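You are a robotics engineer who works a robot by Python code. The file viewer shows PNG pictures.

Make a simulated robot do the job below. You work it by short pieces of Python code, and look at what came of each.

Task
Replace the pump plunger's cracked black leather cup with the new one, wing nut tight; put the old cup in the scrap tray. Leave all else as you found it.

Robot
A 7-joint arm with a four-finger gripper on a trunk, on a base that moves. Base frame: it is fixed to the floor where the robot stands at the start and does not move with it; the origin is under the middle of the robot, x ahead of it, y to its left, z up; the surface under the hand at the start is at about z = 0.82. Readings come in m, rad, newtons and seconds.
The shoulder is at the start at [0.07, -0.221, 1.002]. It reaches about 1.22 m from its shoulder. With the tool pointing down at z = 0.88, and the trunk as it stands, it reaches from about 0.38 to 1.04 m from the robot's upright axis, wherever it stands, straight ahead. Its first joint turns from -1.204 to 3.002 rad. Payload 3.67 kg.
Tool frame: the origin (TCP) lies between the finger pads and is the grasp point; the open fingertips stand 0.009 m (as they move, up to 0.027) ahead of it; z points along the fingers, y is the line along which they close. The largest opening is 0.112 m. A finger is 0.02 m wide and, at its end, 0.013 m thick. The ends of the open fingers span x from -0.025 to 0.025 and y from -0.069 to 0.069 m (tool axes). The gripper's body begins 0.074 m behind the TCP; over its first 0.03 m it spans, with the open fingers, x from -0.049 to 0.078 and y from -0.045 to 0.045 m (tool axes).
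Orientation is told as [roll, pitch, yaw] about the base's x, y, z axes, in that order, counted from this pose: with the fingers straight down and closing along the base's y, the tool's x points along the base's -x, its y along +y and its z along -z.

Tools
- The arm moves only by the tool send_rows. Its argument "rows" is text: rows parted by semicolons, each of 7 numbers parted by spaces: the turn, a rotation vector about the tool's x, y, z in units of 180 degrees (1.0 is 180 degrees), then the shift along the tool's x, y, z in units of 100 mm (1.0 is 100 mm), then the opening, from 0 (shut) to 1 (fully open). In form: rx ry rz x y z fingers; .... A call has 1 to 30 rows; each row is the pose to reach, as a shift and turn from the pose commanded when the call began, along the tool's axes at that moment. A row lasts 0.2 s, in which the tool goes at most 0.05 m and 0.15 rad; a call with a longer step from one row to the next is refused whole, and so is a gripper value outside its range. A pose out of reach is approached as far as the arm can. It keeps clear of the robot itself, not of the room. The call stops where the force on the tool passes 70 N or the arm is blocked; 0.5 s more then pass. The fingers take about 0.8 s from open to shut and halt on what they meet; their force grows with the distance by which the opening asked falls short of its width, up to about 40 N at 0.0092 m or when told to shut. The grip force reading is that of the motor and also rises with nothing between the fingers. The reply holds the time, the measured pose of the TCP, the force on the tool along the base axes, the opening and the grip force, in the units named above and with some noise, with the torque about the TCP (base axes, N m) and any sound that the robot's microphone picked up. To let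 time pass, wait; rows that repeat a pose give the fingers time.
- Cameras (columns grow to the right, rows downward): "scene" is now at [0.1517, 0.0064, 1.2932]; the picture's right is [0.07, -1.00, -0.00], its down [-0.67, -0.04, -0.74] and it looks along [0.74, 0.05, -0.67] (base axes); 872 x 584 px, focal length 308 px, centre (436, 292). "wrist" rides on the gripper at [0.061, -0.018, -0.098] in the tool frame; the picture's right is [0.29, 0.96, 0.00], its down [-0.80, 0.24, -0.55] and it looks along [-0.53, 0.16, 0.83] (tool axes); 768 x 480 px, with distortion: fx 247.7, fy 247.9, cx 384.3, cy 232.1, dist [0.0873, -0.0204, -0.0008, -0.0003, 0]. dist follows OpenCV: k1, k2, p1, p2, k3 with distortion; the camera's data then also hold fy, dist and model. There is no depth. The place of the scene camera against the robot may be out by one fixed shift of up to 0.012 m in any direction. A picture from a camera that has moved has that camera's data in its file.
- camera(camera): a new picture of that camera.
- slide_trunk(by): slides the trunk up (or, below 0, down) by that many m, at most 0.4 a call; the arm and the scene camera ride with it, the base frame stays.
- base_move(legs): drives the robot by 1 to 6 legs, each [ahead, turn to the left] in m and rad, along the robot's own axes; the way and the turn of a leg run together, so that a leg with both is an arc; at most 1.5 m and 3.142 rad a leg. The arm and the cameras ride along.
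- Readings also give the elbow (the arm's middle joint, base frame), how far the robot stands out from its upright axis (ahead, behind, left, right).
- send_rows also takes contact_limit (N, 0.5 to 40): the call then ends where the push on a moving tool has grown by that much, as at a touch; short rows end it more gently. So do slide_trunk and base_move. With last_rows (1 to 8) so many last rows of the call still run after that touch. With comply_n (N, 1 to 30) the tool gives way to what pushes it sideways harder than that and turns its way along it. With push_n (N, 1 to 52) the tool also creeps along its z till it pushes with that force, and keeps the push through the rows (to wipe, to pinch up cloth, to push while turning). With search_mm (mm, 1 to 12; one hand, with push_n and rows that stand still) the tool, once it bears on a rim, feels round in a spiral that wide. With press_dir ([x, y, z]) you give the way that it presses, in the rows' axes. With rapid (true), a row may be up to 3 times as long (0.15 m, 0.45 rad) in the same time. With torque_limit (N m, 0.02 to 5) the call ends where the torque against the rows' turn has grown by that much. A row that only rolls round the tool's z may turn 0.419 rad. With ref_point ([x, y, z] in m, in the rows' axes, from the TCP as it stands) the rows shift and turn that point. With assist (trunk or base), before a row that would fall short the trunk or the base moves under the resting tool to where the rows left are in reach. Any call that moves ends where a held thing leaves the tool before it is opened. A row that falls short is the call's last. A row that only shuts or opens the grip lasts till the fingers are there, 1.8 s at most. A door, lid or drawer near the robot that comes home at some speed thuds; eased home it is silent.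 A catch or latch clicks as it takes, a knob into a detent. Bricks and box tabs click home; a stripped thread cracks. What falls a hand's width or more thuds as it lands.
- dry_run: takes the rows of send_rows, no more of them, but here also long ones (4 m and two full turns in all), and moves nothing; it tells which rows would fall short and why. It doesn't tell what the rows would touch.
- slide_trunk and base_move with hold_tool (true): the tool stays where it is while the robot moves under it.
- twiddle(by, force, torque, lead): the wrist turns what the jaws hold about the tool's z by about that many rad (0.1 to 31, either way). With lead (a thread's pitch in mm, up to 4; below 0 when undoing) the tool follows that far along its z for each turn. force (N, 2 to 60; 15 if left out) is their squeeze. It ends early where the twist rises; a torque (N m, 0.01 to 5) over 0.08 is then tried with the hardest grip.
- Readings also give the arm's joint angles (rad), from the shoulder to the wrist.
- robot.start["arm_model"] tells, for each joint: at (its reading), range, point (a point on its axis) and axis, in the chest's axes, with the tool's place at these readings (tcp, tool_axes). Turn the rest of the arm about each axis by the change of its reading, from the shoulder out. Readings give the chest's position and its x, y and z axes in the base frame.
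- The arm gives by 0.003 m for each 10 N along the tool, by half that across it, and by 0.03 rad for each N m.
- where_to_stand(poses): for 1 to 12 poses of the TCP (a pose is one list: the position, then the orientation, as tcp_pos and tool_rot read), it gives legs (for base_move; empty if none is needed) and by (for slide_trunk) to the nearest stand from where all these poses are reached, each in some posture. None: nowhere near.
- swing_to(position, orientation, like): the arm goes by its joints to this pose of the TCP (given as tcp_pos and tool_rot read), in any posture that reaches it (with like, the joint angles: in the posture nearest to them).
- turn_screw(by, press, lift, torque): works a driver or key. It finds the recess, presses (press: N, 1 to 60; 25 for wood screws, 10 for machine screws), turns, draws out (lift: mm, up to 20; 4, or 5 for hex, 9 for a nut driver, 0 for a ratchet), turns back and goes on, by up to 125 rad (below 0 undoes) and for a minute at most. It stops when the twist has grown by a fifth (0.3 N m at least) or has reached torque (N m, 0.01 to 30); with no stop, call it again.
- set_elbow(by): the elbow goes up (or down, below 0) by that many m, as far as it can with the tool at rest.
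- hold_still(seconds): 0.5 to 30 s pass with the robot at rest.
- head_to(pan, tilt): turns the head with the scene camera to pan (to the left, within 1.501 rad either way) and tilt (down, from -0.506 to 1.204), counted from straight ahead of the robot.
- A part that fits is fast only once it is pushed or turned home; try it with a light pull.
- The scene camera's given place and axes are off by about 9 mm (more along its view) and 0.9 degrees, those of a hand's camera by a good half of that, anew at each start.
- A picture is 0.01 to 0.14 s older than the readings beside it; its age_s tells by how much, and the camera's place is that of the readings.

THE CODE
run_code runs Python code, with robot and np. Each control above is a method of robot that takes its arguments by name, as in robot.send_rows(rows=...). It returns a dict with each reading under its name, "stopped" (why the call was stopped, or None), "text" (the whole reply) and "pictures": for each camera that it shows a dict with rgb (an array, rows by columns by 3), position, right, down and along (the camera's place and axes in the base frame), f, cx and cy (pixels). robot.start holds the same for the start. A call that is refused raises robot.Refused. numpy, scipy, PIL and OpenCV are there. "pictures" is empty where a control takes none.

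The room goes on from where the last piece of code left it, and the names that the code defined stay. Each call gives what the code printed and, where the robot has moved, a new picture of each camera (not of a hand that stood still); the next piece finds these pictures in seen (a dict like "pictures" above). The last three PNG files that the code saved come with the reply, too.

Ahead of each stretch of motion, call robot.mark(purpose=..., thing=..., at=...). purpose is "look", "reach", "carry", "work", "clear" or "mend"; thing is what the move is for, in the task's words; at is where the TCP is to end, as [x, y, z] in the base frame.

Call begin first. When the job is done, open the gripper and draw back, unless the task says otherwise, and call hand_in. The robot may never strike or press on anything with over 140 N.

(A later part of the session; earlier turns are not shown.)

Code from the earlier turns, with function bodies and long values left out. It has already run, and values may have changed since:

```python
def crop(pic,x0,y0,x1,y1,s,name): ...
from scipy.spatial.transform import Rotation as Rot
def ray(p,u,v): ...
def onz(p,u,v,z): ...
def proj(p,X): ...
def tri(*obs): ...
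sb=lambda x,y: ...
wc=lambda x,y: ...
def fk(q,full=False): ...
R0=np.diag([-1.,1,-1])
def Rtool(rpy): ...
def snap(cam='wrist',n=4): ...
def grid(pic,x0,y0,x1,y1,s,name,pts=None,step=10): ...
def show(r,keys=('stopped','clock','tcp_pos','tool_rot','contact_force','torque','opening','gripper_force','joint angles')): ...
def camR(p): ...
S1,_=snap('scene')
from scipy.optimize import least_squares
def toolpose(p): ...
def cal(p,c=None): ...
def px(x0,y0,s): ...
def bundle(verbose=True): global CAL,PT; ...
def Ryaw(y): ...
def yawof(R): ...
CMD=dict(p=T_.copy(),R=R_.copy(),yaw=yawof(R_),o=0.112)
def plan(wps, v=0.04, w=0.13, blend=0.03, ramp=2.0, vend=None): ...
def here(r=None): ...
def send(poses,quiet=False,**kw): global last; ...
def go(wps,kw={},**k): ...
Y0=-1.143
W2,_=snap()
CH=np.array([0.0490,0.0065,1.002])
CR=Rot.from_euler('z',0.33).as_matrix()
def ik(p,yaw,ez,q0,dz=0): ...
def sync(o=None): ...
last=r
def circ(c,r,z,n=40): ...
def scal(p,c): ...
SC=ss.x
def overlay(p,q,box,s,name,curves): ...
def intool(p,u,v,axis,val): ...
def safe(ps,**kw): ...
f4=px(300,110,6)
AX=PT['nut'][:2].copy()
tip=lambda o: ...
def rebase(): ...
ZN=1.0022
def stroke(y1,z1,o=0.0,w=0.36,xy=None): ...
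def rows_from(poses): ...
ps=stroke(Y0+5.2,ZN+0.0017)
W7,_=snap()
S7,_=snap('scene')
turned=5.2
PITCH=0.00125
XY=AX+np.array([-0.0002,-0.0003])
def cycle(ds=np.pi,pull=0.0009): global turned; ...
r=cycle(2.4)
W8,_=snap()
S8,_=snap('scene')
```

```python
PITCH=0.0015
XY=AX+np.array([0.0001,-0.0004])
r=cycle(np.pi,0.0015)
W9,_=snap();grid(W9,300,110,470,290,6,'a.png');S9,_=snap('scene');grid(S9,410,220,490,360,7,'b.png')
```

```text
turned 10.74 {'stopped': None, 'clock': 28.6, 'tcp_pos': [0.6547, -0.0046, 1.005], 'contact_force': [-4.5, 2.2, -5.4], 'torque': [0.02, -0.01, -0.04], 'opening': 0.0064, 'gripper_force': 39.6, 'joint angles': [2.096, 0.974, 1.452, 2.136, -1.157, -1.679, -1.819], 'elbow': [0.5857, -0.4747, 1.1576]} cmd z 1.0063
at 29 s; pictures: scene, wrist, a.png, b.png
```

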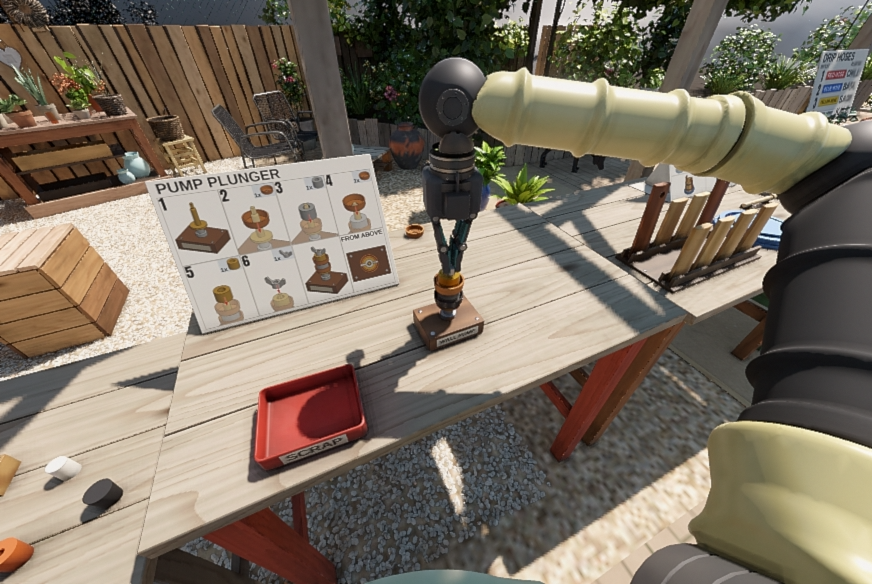

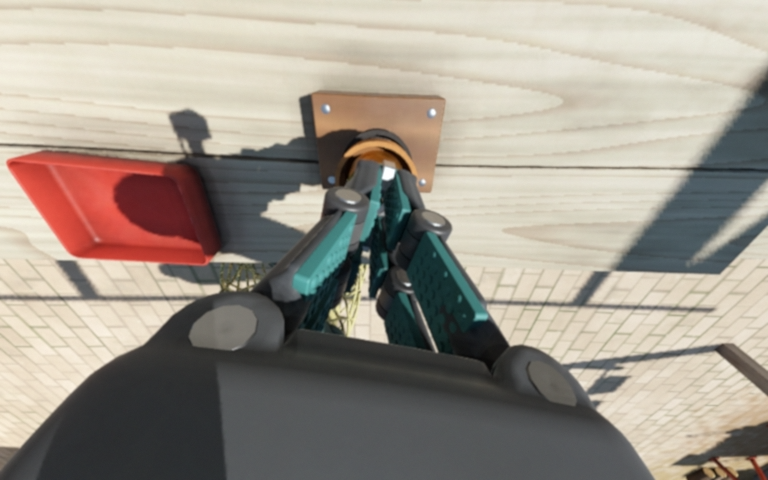

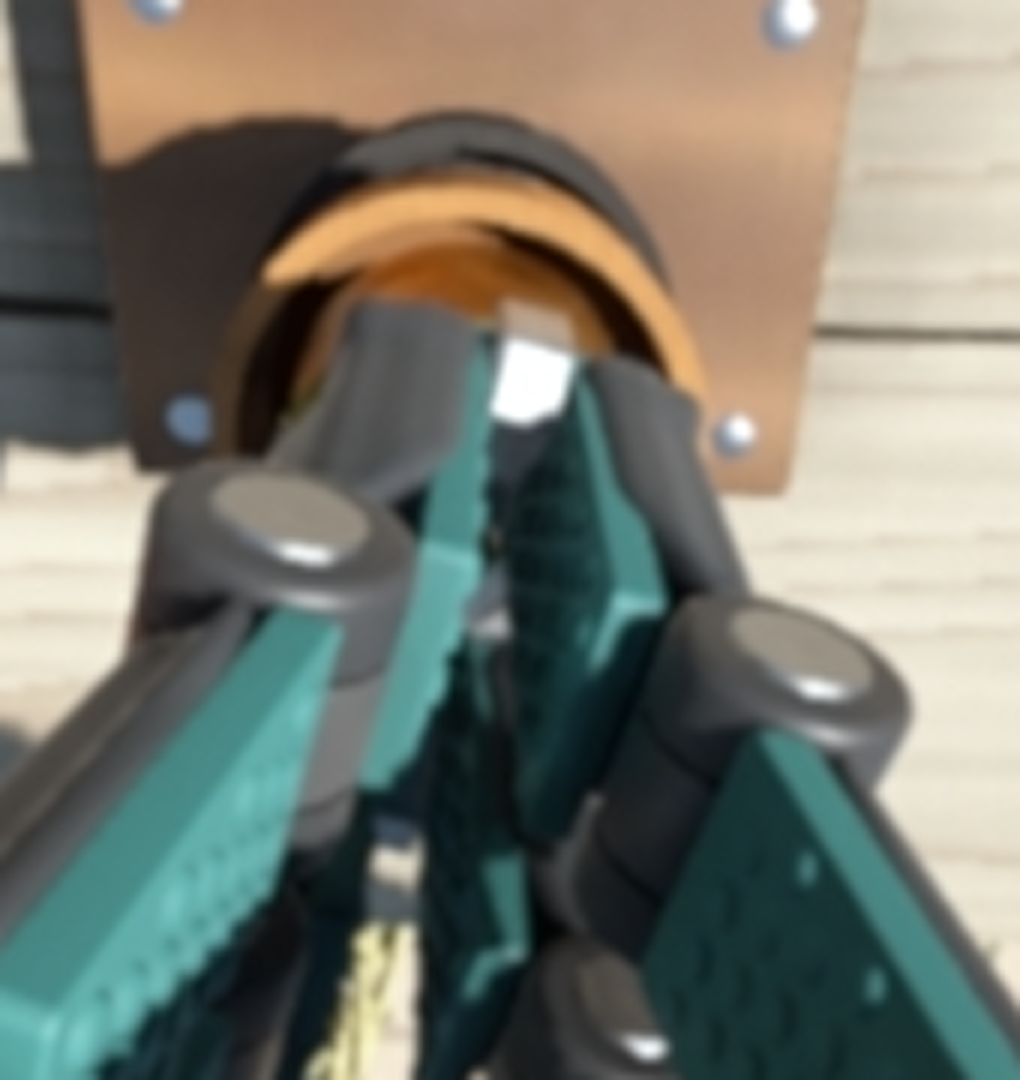

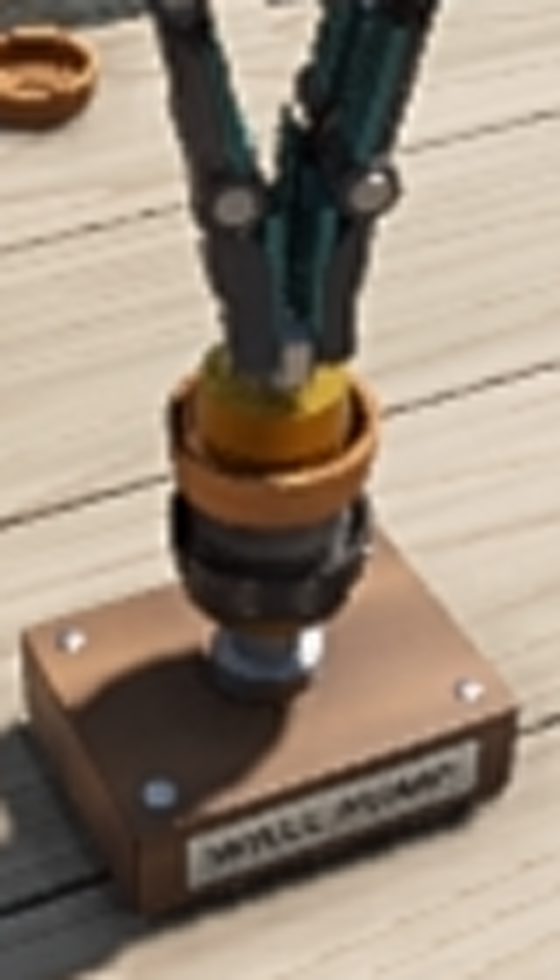

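```python
XY=AX+np.array([-0.0002,-0.0001])
for i in range(3):
    r=cycle(np.pi,0.0015)
    if r['stopped'] or r['contact_force'][2]>-2.2 or r['opening']>0.008 or r['opening']<0.004: break
W9,_=snap();grid(W9,300,110,470,290,6,'a.png');S9,_=snap('scene');grid(S9,410,220,490,360,7,'b.png')
```

```text
turned 13.88 {'stopped': None, 'clock': 35.5, 'tcp_pos': [0.6548, -0.0038, 1.0062], 'contact_force': [-2.1, -3.2, -4.5], 'torque': [0.0, 0.03, -0.05], 'opening': 0.0064, 'gripper_force': 39.2, 'joint angles': [2.108, 0.97, 1.44, 2.133, -1.15, -1.677, -1.827], 'elbow': [0.5857, -0.4759, 1.1615]} cmd z 1.0070
turned 17.02 {'stopped': None, 'clock': 42.3, 'tcp_pos': [0.6545, -0.0049, 1.0065], 'contact_force': [-2.7, -2.5, -2.6], 'torque': [-0.04, 0.01, -0.05], 'opening': 0.0064, 'gripper_force': 39.3, 'joint angles': [2.108, 0.969, 1.44, 2.131, -1.147, -1.681, -1.826], 'elbow': [0.5829, -0.4741, 1.1616]} cmd z 1.0078
turned 20.17 {'stopped': None, 'clock': 48.9, 'tcp_pos': [0.6543, -0.0045, 1.0083], 'contact_force': [-0.8, -1.8, -4.0], 'torque': [-0.04, -0.03, -0.03], 'opening': 0.0064, 'gripper_force': 38.9, 'joint angles': [2.121, 0.969, 1.431, 2.129, -1.141, -1.676, -1.831], 'elbow': [0.5836, -0.4755, 1.1672]} cmd z 1.0085
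at 49 s; pictures: scene, wrist, a.png, b.png
```

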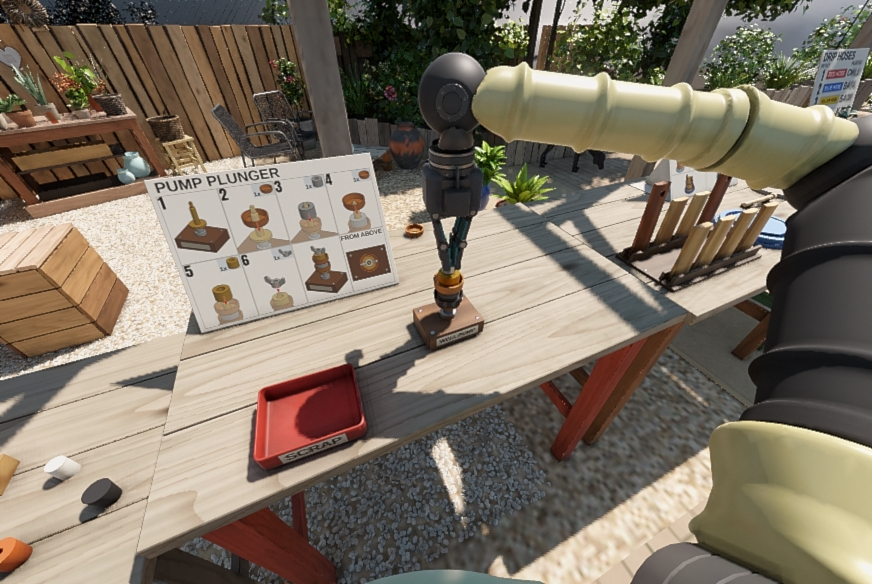

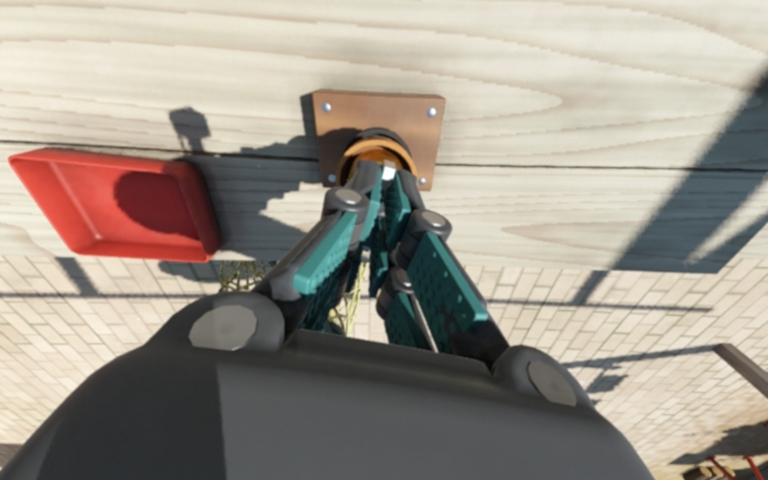

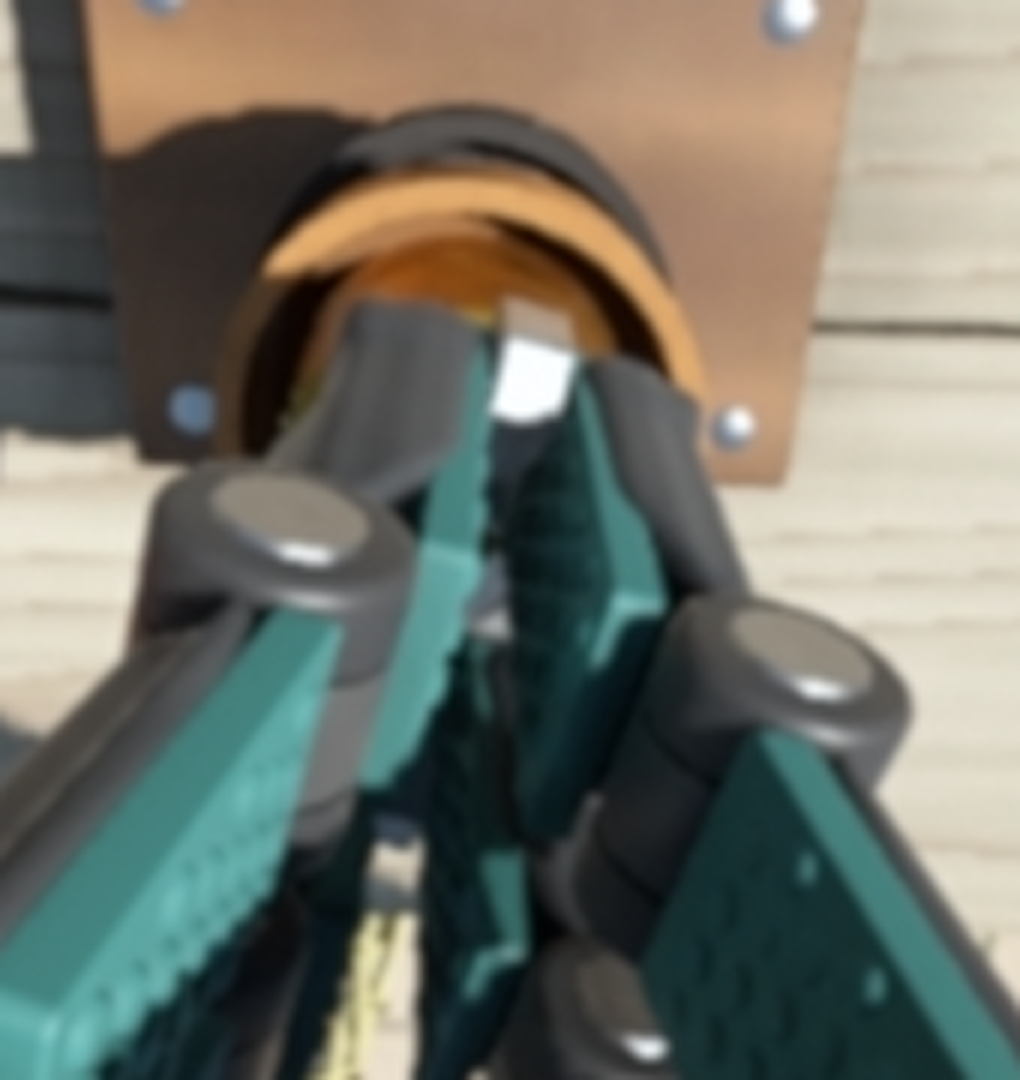

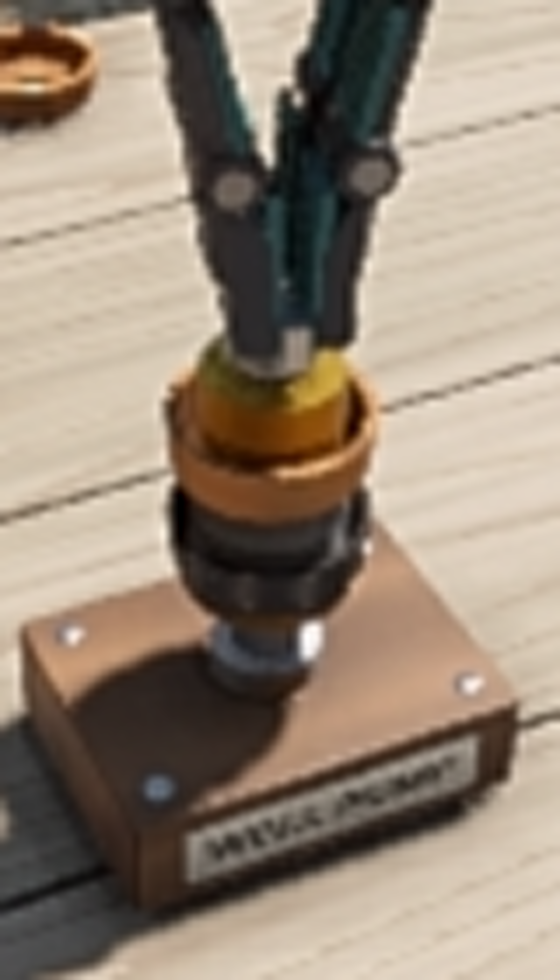

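```python
XY=AX+np.array([-0.0003,-0.0003])
for i in range(4):
    r=cycle(np.pi,0.0016)
    if r['stopped'] or r['contact_force'][2]>-2.0 or r['opening']>0.008 or r['opening']<0.004: break
W9,_=snap();grid(W9,300,110,470,290,6,'a.png');S9,_=snap('scene');grid(S9,410,220,490,360,7,'b.png')
```

```text
turned 23.31 {'stopped': None, 'clock': 55.3, 'tcp_pos': [0.656, -0.0044, 1.0083], 'contact_force': [-1.5, -1.3, -3.2], 'torque': [-0.12, 0.0, -0.07], 'opening': 0.0064, 'gripper_force': 39.1, 'joint angles': [2.124, 0.969, 1.428, 2.129, -1.141, -1.674, -1.829], 'elbow': [0.5818, -0.4743, 1.1646]} cmd z 1.0094
turned 26.45 {'stopped': None, 'clock': 62.2, 'tcp_pos': [0.6549, -0.0033, 1.0114], 'contact_force': [-0.3, -0.5, -1.1], 'torque': [-0.02, -0.01, 0.01], 'opening': 0.0064, 'gripper_force': 39.1, 'joint angles': [2.128, 0.965, 1.431, 2.124, -1.136, -1.679, -1.827], 'elbow': [0.5804, -0.4751, 1.1662]} cmd z 1.0101
at 62 s; pictures: scene, wrist, a.png, b.png
```

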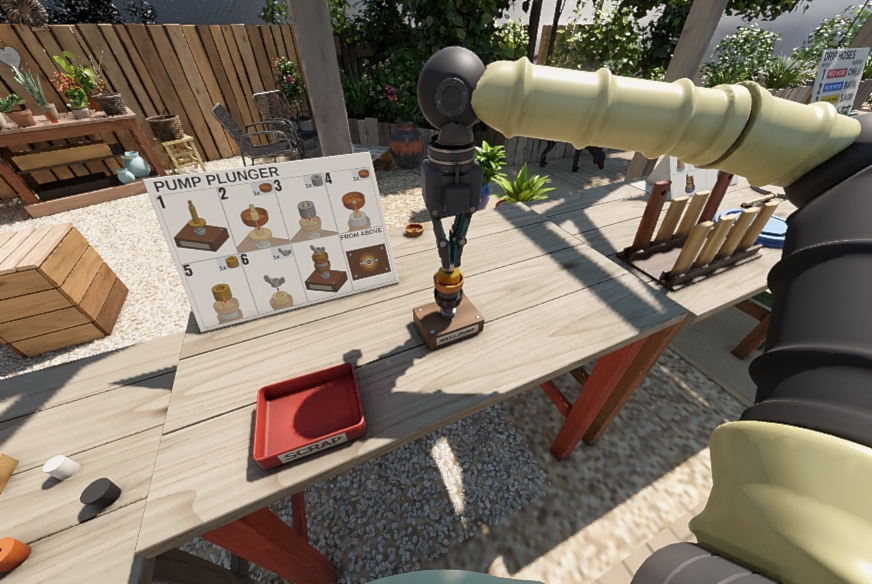

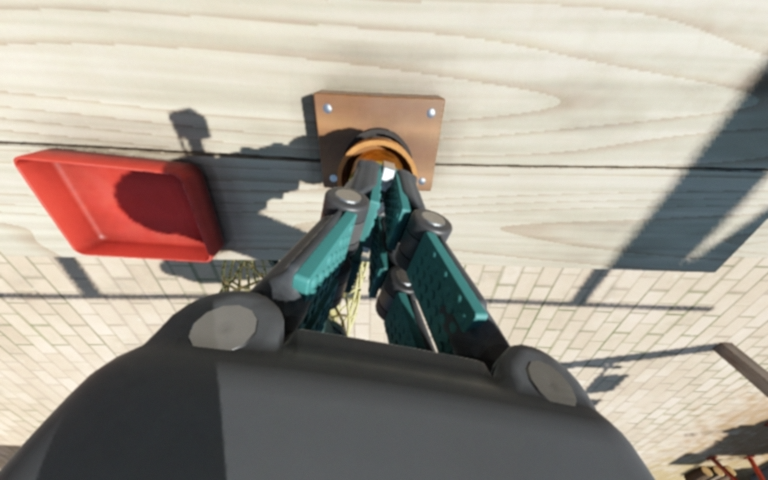

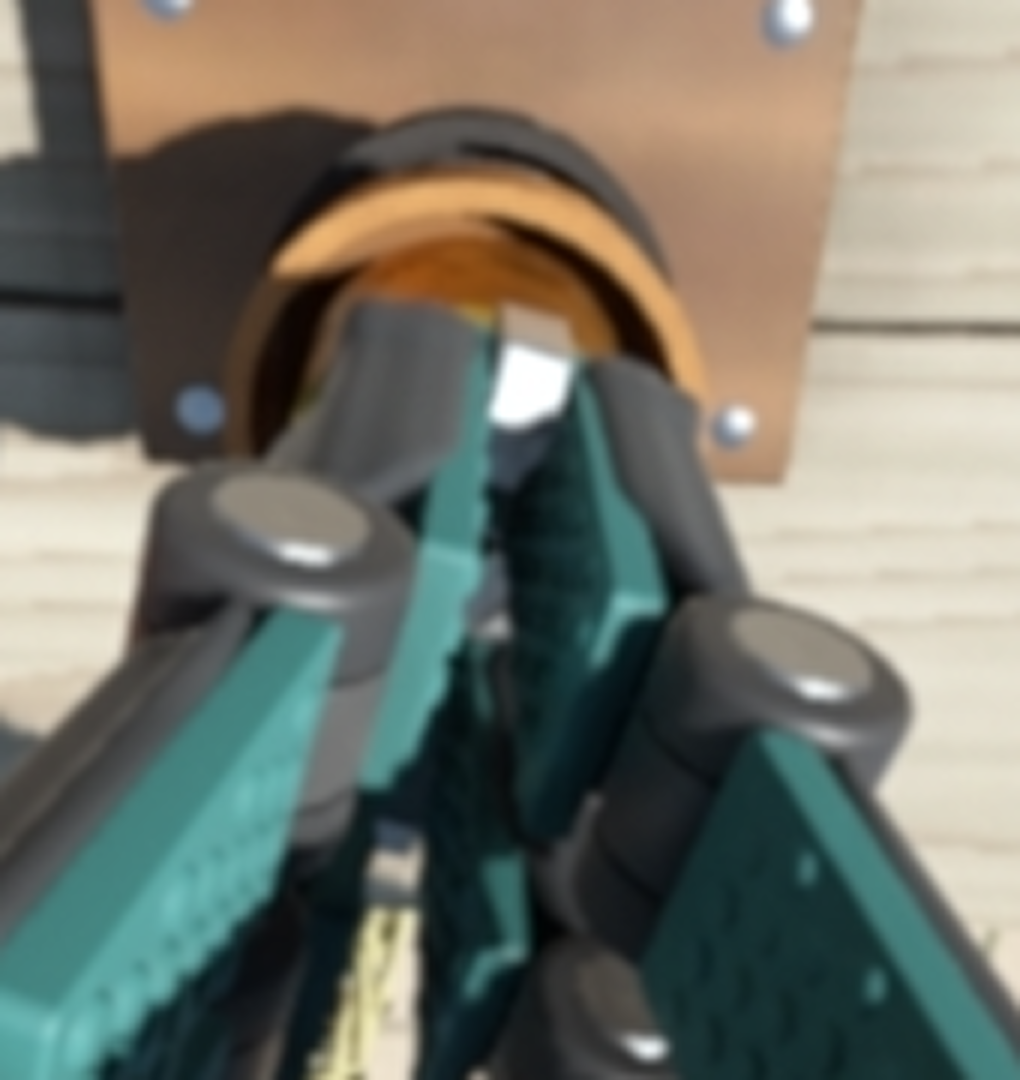

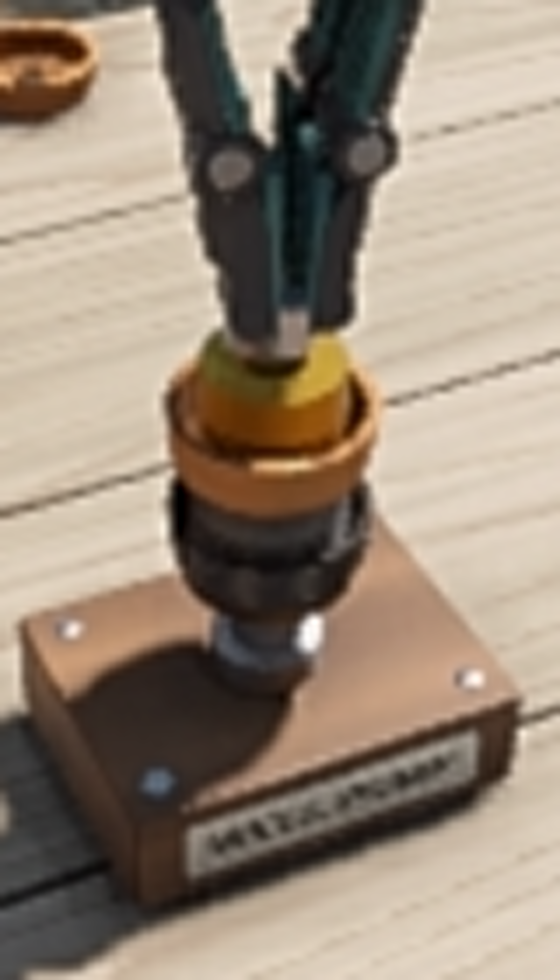

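```python
def est(r):
    # best guess of the tool's place, in the frame of my commands
    T,R=here();Tq,Aq=fk(r['joint angles']);F=np.array(r['chest axes']).T@Tq+r['chest position']
    return np.array(r['tcp_pos']),T,F
def send(poses,quiet=False,**kw):
    global last
    r=robot.send_rows(rows=rows_from(poses),**kw);last=r
    p,y,o=poses[-1];a,b,c=est(r)
    short=r['stopped'] is not None or 'out of reach' in r['text']
    if not short and 'push_n' not in kw and 'comply_n' not in kw:
        CMD.update(p=np.array(p,float),R=Ryaw(y),yaw=y,o=o)
        if np.linalg.norm(r['contact_force'])<2: BI.append((a+b+c)/3-CMD['p'])
    else:
        m=(a+b+c)/3-(np.mean(BI[-8:],0) if BI else 0)
        vertical=np.linalg.norm(np.array(p[:2])-CMD['p'][:2])<1e-4 and 'search_mm' not in kw and 'comply_n' not in kw
        if vertical:m[:2]=CMD['p'][:2]
        yy=y
        if abs(y-CMD['yaw'])>1e-4:
            yy=r['tool_rot'][2];yy+=2*np.pi*np.round((CMD['yaw']/2+y/2-yy)/2/np.pi)
        CMD.update(p=m,R=Ryaw(yy),yaw=yy,o=o)
    if not quiet: show(r);print('  cmd',CMD['p'],round(CMD['yaw'],3),'read-cmd mm',((a-CMD['p'])*1e3).round(1),((b-CMD['p'])*1e3).round(1),((c-CMD['p'])*1e3).round(1))
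    return r
BI=[]
NUT_OFF=dict(yaw=CMD['yaw'],z=CMD['p'][2],turned=turned)
robot.mark(purpose='carry',thing='wing nut',at=[0.814,-0.226,0.861])
z=CMD['p'][2]
r=safe([([*XY,z+d],CMD['yaw'],0) for d in(0.003,0.008,0.013)],contact_limit=7)
S9,_=snap('scene');grid(S9,410,220,490,360,7,'b.png')
for uv in((100,147),(500,165),(700,170)):print(onz(cal(W9),*uv,0.82)@np.array([.912,.41,0]))
for uv in((100,35),(300,38),(250,161),(350,160),(330,239)):print(onz(cal(W2),*uv,0.82)@np.array([.912,.41,0]))
```

```text
{'stopped': None, 'clock': 63.2, 'tcp_pos': [0.6552, -0.0035, 1.0229], 'tool_rot': [-0.001, 0.001, -2.968], 'contact_force': [1.3, 0.2, -0.4], 'torque': [0.01, -0.01, 0.0], 'opening': 0.0064, 'gripper_force': 39.4, 'joint angles': [2.145, 0.962, 1.436, 2.11, -1.119, -1.691, -1.831]}
  > joints allow a turn about the tool's z of: [5.411, -1.222]
  cmd [ 0.6541 -0.0048  1.0231] 3.315 read-cmd mm [ 1.1  1.3 -0.2] [0.  1.1 0.4] [2.1 0.9 2.3]
0.5692021566014894
0.5712935579026871
0.5695896541078312
0.5725117625838148
0.572311134015386
0.7247914208266353
0.7243190541094658
0.8808058941343943
at 63 s; pictures: scene, wrist, b.png
```

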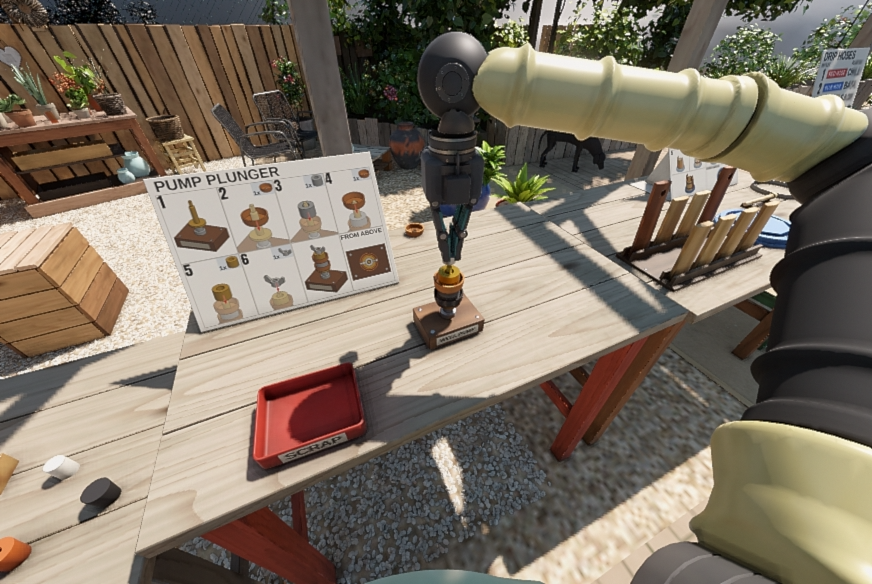

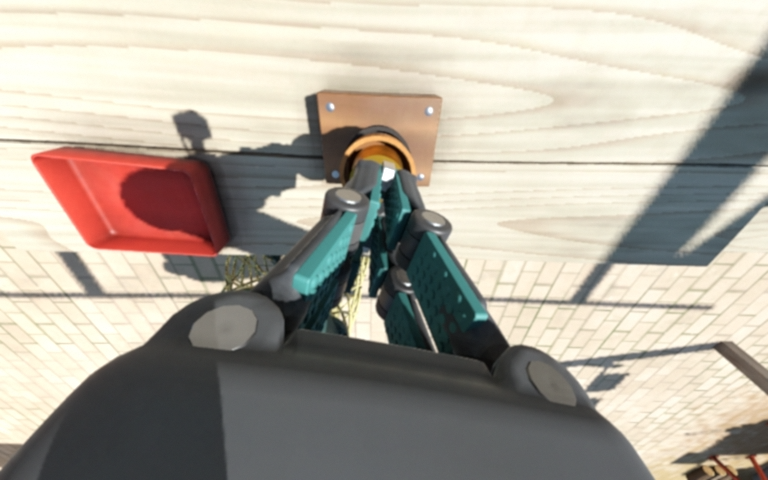

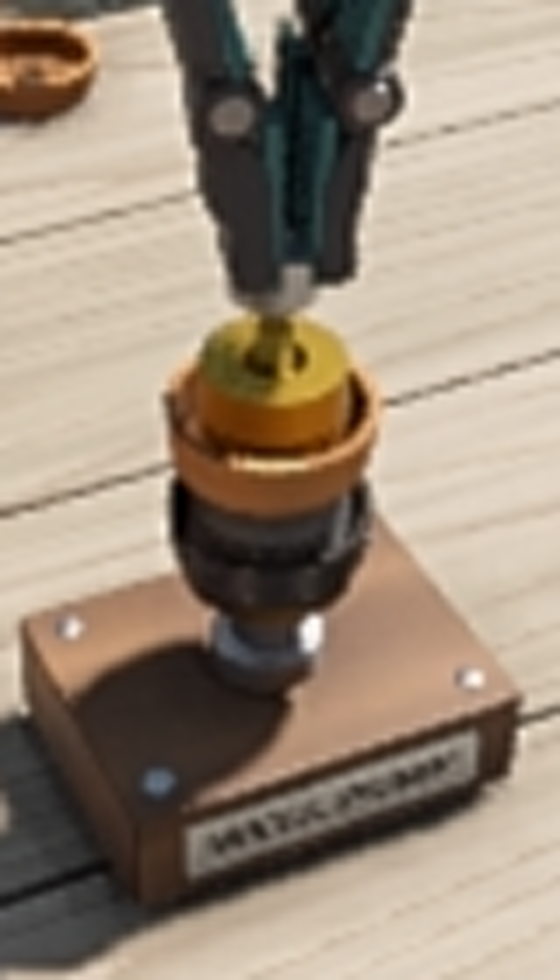

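```python
q=scal(S1,SC)
for n,b,t in(('post',(640,250),(661,184)),('post2',(703,228),(726,170)),('stave',(672,280),(700,226)),('stave r',(742,255),(770,203))):
    B=onz(q,*b,0.825);o,d=ray(q,*t);k=((B-o)[:2]@d[:2])/(d[:2]@d[:2]);print(n,B,o+k*d)
def simq(poses,q=None):
    q=np.array(last['joint angles']) if q is None else q;out=[]
    for p,y,o in poses:
        pt=CR.T@(np.array(p)-CH);At=CR.T@Ryaw(y)
        for _ in range(4):
            T,A=fk(q);e=np.r_[pt-T,Rot.from_matrix(At@A.T).as_rotvec()];J=np.zeros((6,7))
            for i in range(7):
                dq=np.zeros(7);dq[i]=1e-5;T2,A2=fk(q+dq);J[:,i]=np.r_[T2-T,Rot.from_matrix(A2@A.T).as_rotvec()]/1e-5
            q=q+np.linalg.pinv(J)@e
        out.append((q.copy(),CR@fk(q,True)[2][3]+CH))
    return out
U=np.array([.41,-.912]);N=np.array([.912,.41])
SP=dict(nut=.53*U+.65*N,brass=.53*U+.50*N,cup=.425*U+.65*N,spacer=.425*U+.50*N);print(SP)
YW=3.1
for n,xy in SP.items():
    ps=plan([([*XY,1.04],CMD['yaw'],0),([*xy,0.98],YW,0),([*xy,0.85],YW,0)]);q_,el=simq(ps)[-1];print(n,q_.round(2),el.round(3),robot.dry_run(rows=rows_from(ps))['text'])
```

```text
post [ 0.9366 -0.5422  0.825 ] [ 0.9502 -0.5235  1.0041]
post2 [ 1.0594 -0.7945  0.825 ] [ 1.0769 -0.7753  0.9932]
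stave [ 0.8032 -0.5535  0.825 ] [ 0.8094 -0.5469  0.9675]
stave r [ 0.9117 -0.803   0.825 ] [ 0.9255 -0.7908  0.9664]
{'nut': array([ 0.8101, -0.2169]), 'brass': array([ 0.6733, -0.2784]), 'cup': array([ 0.7671, -0.1211]), 'spacer': array([ 0.6302, -0.1826])}
nut [ 1.96  1.29  1.26  1.94 -1.45 -1.59 -2.14] [ 0.505 -0.589  1.059] every row is in reach
brass [ 2.04  1.57  1.26  2.24 -1.47 -1.7  -2.09] [ 0.388 -0.661  1.007] every row is in reach
cup [ 1.95  1.17  1.26  2.04 -1.42 -1.55 -1.93] [ 0.547 -0.549  1.078] every row is in reach
spacer [ 2.02  1.42  1.26  2.36 -1.42 -1.62 -1.84] [ 0.451 -0.628  1.041] every row is in reach
at 63 s; pictures: scene, wrist
```

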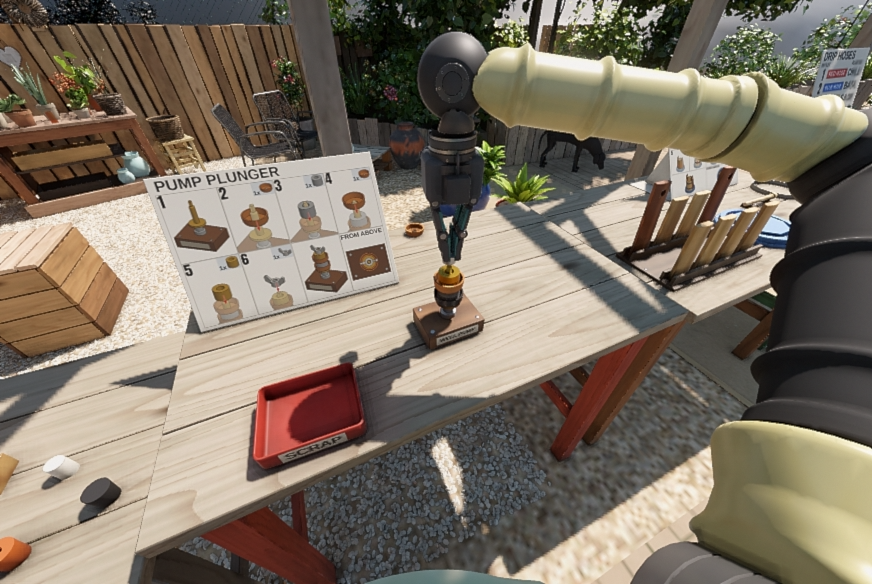

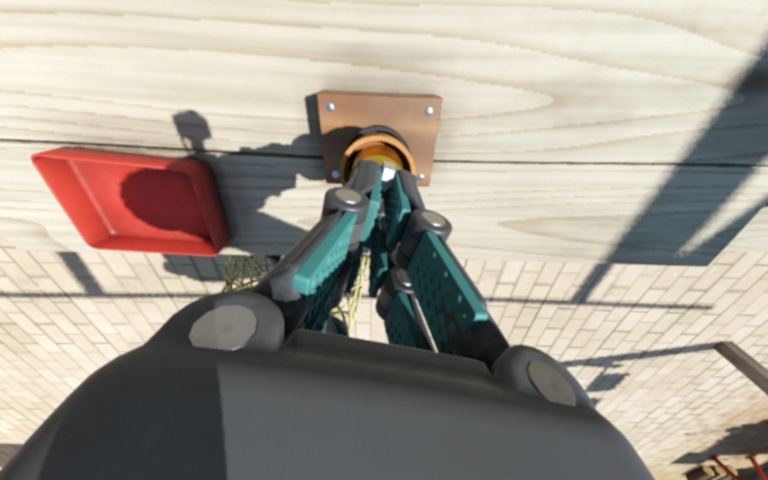

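```python
YW=CMD['yaw']
xy=SP['nut']
robot.mark(purpose='carry',thing='wing nut',at=[*xy,0.861])
r=safe(plan([([*(XY*.7+xy*.3),1.03],YW,0),([*xy,0.93],YW,0),([*xy,0.874],YW,0)],blend=0.05))
def lower(z,lim=3,step=0.004,o=None,**kw):
    p=CMD['p'].copy();n=max(1,int(np.ceil(abs(p[2]-z)/step)));o=CMD['o'] if o is None else o
    return safe([([p[0],p[1],zz],CMD['yaw'],o) for zz in np.linspace(p[2],z,n+1)[1:]],contact_limit=lim,**kw)
r=lower(0.850,2.5,0.003)
Sx,_=snap('scene');u,v=proj(scal(Sx,SC),[*xy,.84])[0].astype(int);grid(Sx,u-40,v-50,u+40,v+30,9,'b.png')
```

```text
{'stopped': None, 'clock': 65.9, 'tcp_pos': [0.8117, -0.2158, 0.8752], 'tool_rot': [-0.001, 0.001, -2.97], 'contact_force': [0.2, 0.2, -0.2], 'torque': [-0.01, -0.01, -0.01], 'opening': 0.0064, 'gripper_force': 39.0, 'joint angles': [1.974, 1.285, 1.293, 1.927, -1.429, -1.632, -2.354]}
  > joints allow a turn about the tool's z of: [5.236, -0.524]
  cmd [ 0.8101 -0.2169  0.874 ] 3.315 read-cmd mm [1.6 1.1 1.2] [ 0.9  0.2 -0.5] [1.  2.1 1.6]
{'stopped': "stopped in row 7: the force on the tool changed by as much as was asked; the commanded pose now lies on the row's line, as far along as the tool got", 'clock': 67.8, 'tcp_pos': [0.8108, -0.2151, 0.8608], 'tool_rot': [-0.001, 0.001, -2.97], 'contact_force': [-0.6, -0.1, -0.7], 'torque': [-0.01, 0.0, -0.02], 'opening': 0.0064, 'gripper_force': 39.5, 'joint angles': [1.965, 1.288, 1.278, 1.93, -1.44, -1.611, -2.354]}
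  > joints allow a turn about the tool's z of: [5.236, -0.524]
  > stopped in row 7: the force on the tool changed by as much as was asked; the commanded pose now lies on the row's line, as far along as the tool got
  cmd [ 0.8101 -0.2169  0.8608] 3.315 read-cmd mm [0.7 1.8 0. ] [-0.2  0.4  0.5] [1.6 1.4 1.9]
at 68 s; pictures: scene, wrist, b.png
```

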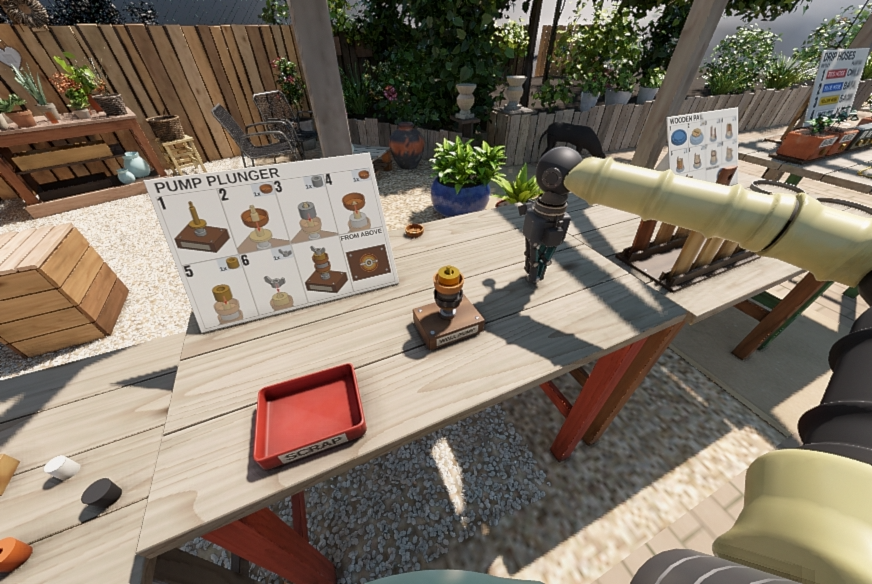

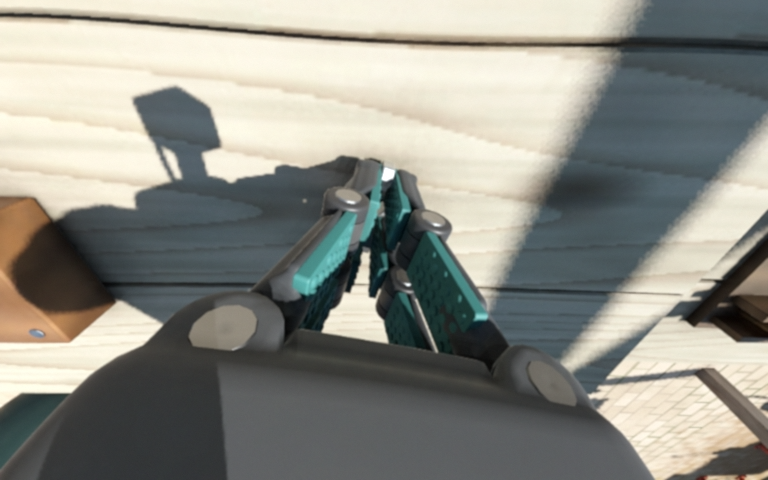

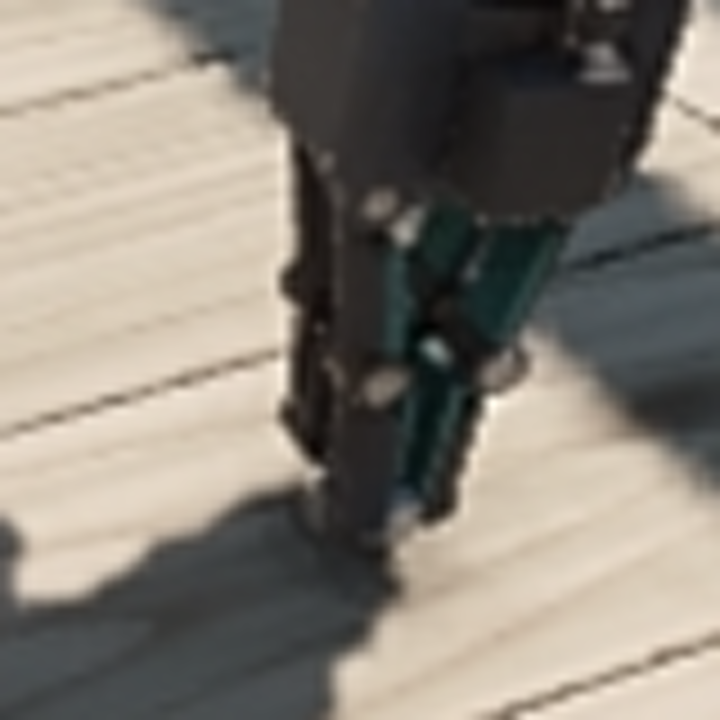

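```python
PARK={'nut':CMD['p'].copy()}
robot.mark(purpose='clear',thing='wing nut',at=[*xy,0.90])
p=CMD['p'].copy()
r=safe([(p,YW,0.024),(p+[0,0,0.006],YW,0.026),(p+[0,0,0.024],YW,0.028)],quiet=True)
Wn,_=snap();grid(Wn,300,110,470,290,6,'c.png')
robot.mark(purpose='reach',thing='brass sleeve',at=[*XY,0.975])
r=safe(plan([([*xy,0.95],YW,0.04),([*(XY*.7+xy*.3),1.03],YW,0.06),([*XY,1.02],YW,0.06),([*XY,1.005],YW,0.06)],blend=0.05))
Wb,_=snap();grid(Wb,300,110,470,290,6,'a.png');Sb,_=snap('scene');grid(Sb,410,220,490,360,7,'b.png')
```

```text
{'stopped': None, 'clock': 71.6, 'tcp_pos': [0.6553, -0.0041, 1.0053], 'tool_rot': [0.006, 0.001, -2.971], 'contact_force': [0.0, 0.1, -0.1], 'torque': [0.01, 0.0, -0.01], 'opening': 0.0602, 'gripper_force': 0.0, 'joint angles': [2.129, 0.965, 1.414, 2.131, -1.143, -1.669, -1.824]}
  > joints allow a turn about the tool's z of: [5.411, -1.222]
  cmd [ 0.6541 -0.0048  1.005 ] 3.315 read-cmd mm [1.2 0.7 0.3] [-0.4  1.7 -0.3] [0.  2.6 2.7]
at 72 s; pictures: scene, wrist, c.png, a.png, b.png
```

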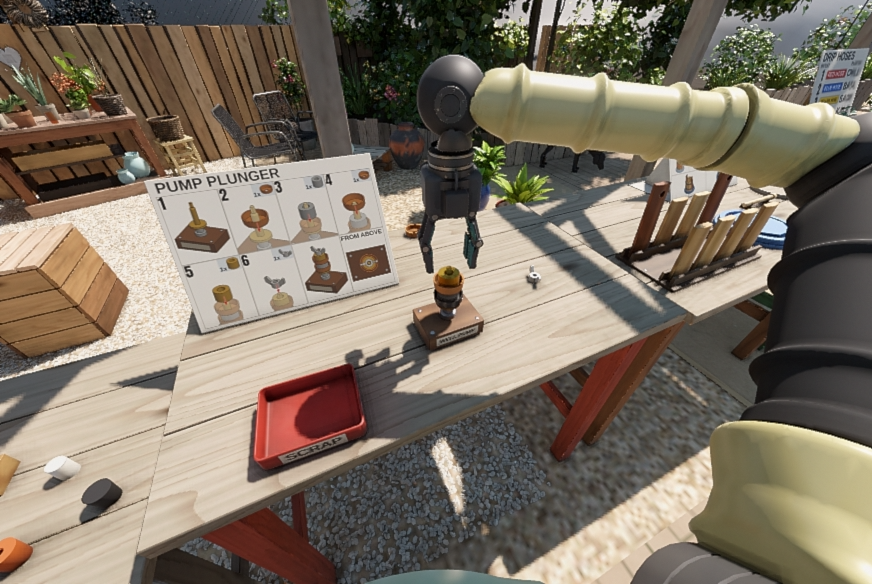

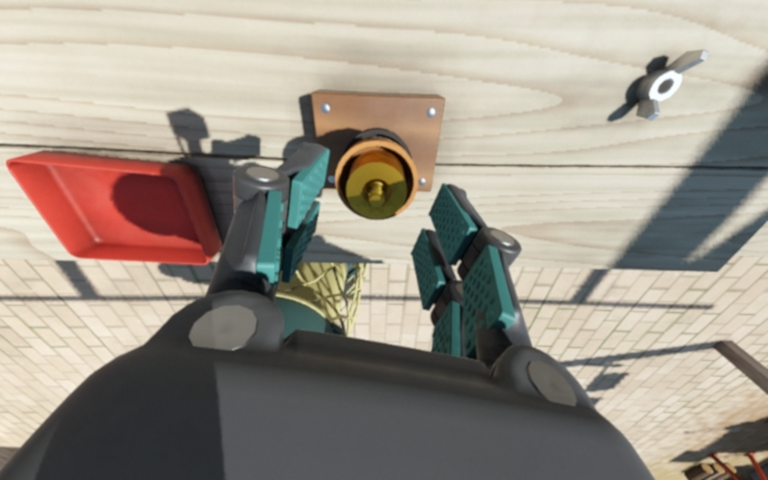

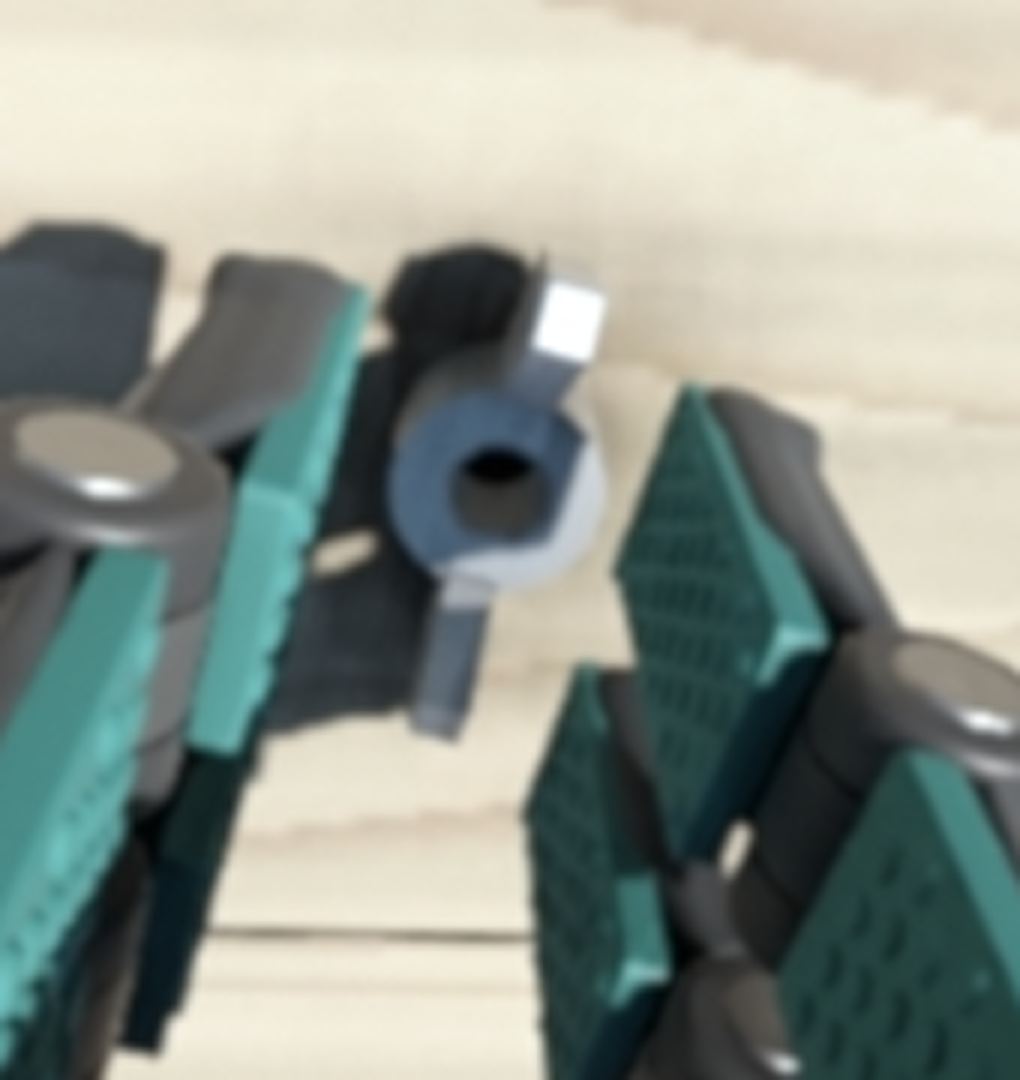

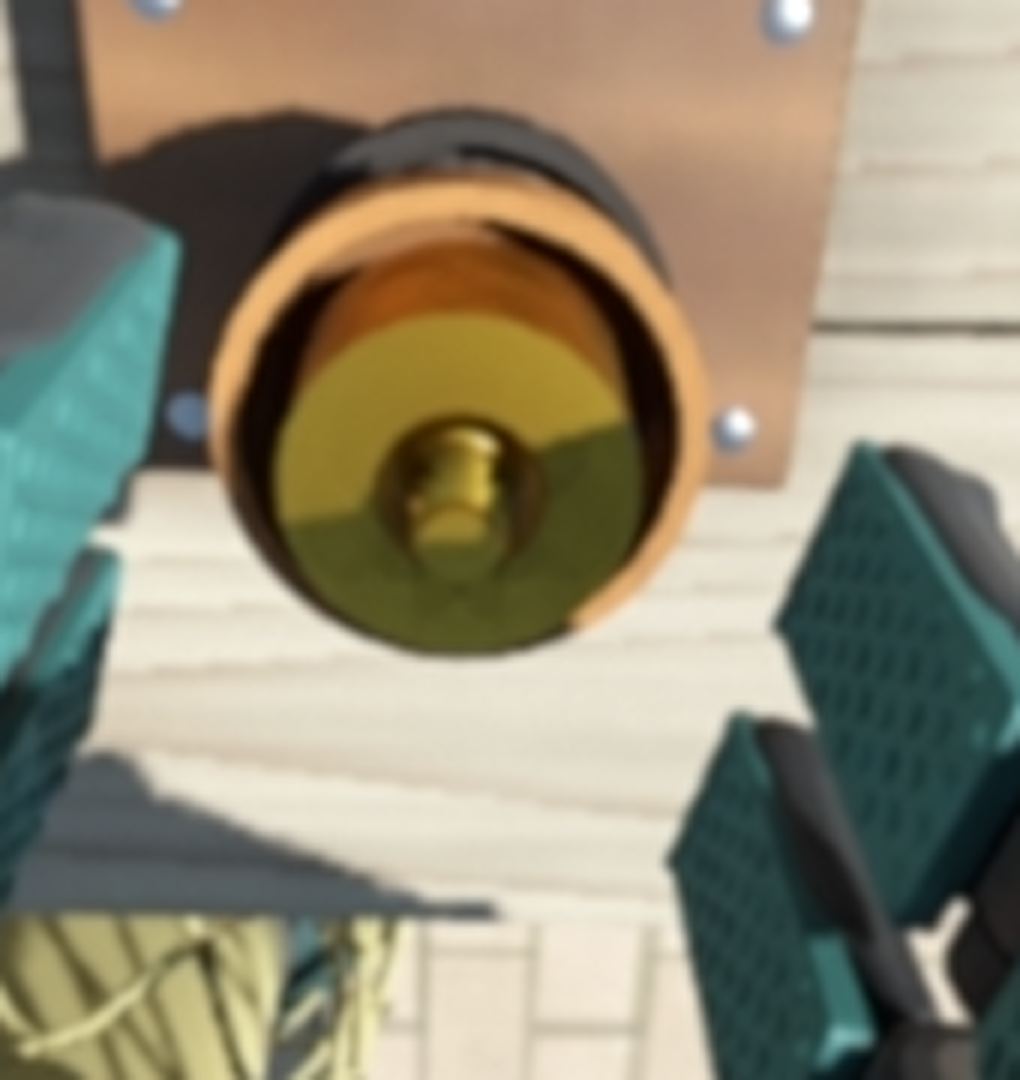

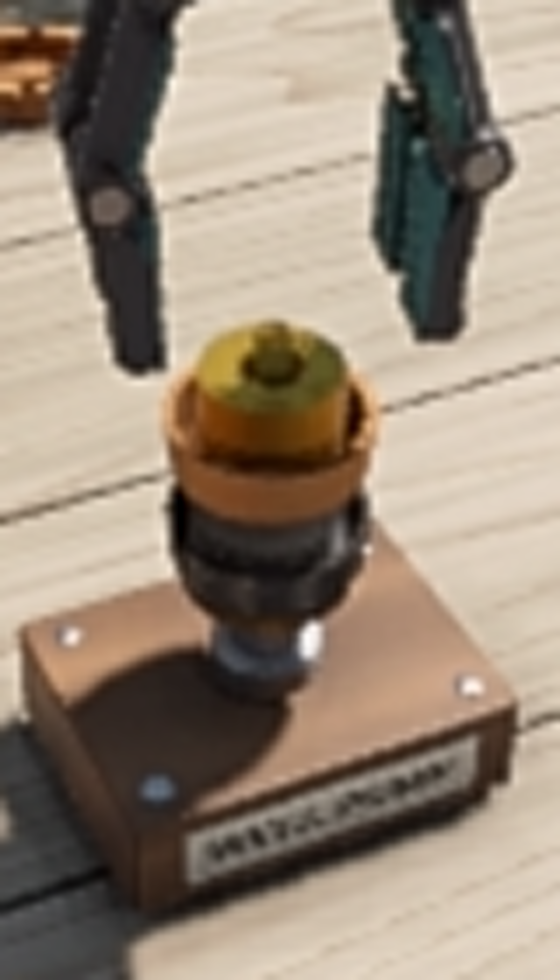

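```python
def rel(p,uv,zt): return intool(p,*uv,2,zt)
print('stud',rel(Wb,f4(460,548),1.005-.9715))
def fitcirc(p,uvs,zt):
    Pn=np.array([rel(p,uv,zt)[:2] for uv in uvs]);s=least_squares(lambda c:np.linalg.norm(Pn-c[:2],axis=1)-c[2],[*Pn.mean(0),.02]);return s.x,np.abs(s.fun).max()
print('brass',fitcirc(Wb,[f4(*a) for a in((460,310),(274,485),(645,485),(460,655),(330,360),(590,355))],1.005-.961))
print('hole',fitcirc(Wb,[f4(*a) for a in((460,415),(378,490),(545,490))],1.005-.961))
print('cup',fitcirc(Wb,[f4(*a) for a in((460,176),(211,415),(712,425),(600,615),(285,245),(640,245))],1.005-.946))
print('stud r',fitcirc(Wb,[f4(*a) for a in((460,508),(411,548),(508,548),(460,588))],1.005-.9715))
print('parked nut',rel(Wn,f4(497,497),PARK['nut'][2]+.024-.8325), onz(cal(Wb),665.5,86,.8325), PARK['nut'])
print(toolpose(Wn)[0],Rot.from_matrix(toolpose(Wn)[1]@R0).as_euler('xyz'),Rot.from_matrix(toolpose(Wb)[1]@R0).as_euler('xyz'))
```

```text
stud [0.0005 0.0005 0.0335]
brass (array([0.0016, 0.0001, 0.0195]), np.float64(0.00031710665524226425))
hole (array([0.0015, 0.0002, 0.0088]), np.float64(1.1411011024975437e-14))
cup (array([0.0019, 0.    , 0.0282]), np.float64(0.0002284439512854862))
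stud r (array([0.0004, 0.0004, 0.0046]), np.float64(0.0002296915807940515))
parked nut [-0.0012  0.0049  0.0523] [ 0.8098 -0.2194  0.8325] [ 0.8101 -0.2169  0.8608]
[ 0.8118 -0.2153  0.8852] [-0.0028  0.0028 -2.9699] [ 0.0028 -0.0003 -2.9712]
at 72 s; pictures: none, as the robot has not moved
```

```python
ZG={'brass':0.9735}
z=ZG['brass']
ps=plan([([*XY,z],YW,0.05)],v=0.015,ramp=1.5)+[([*XY,z],YW,0.033)]
r=safe(ps)
Wg={};Wg['brass'],_=snap();grid(Wg['brass'],300,110,470,290,6,'a.png');Sb,_=snap('scene');grid(Sb,410,220,490,360,7,'b.png')
```

```text
{'stopped': None, 'clock': 73.2, 'tcp_pos': [0.6546, -0.004, 0.9745], 'tool_rot': [0.001, -0.001, -2.969], 'contact_force': [0.1, -1.2, 0.5], 'torque': [0.01, -0.03, 0.0], 'opening': 0.0376, 'gripper_force': 16.8, 'joint angles': [2.105, 0.977, 1.381, 2.159, -1.183, -1.625, -1.82]}
  > joints allow a turn about the tool's z of: [6.109, -1.222]
  cmd [ 0.6541 -0.0048  0.9735] 3.315 read-cmd mm [0.5 0.8 1. ] [1.2 0.6 1. ] [0.7 2.1 3.2]
at 73 s; pictures: scene, wrist, a.png, b.png
```

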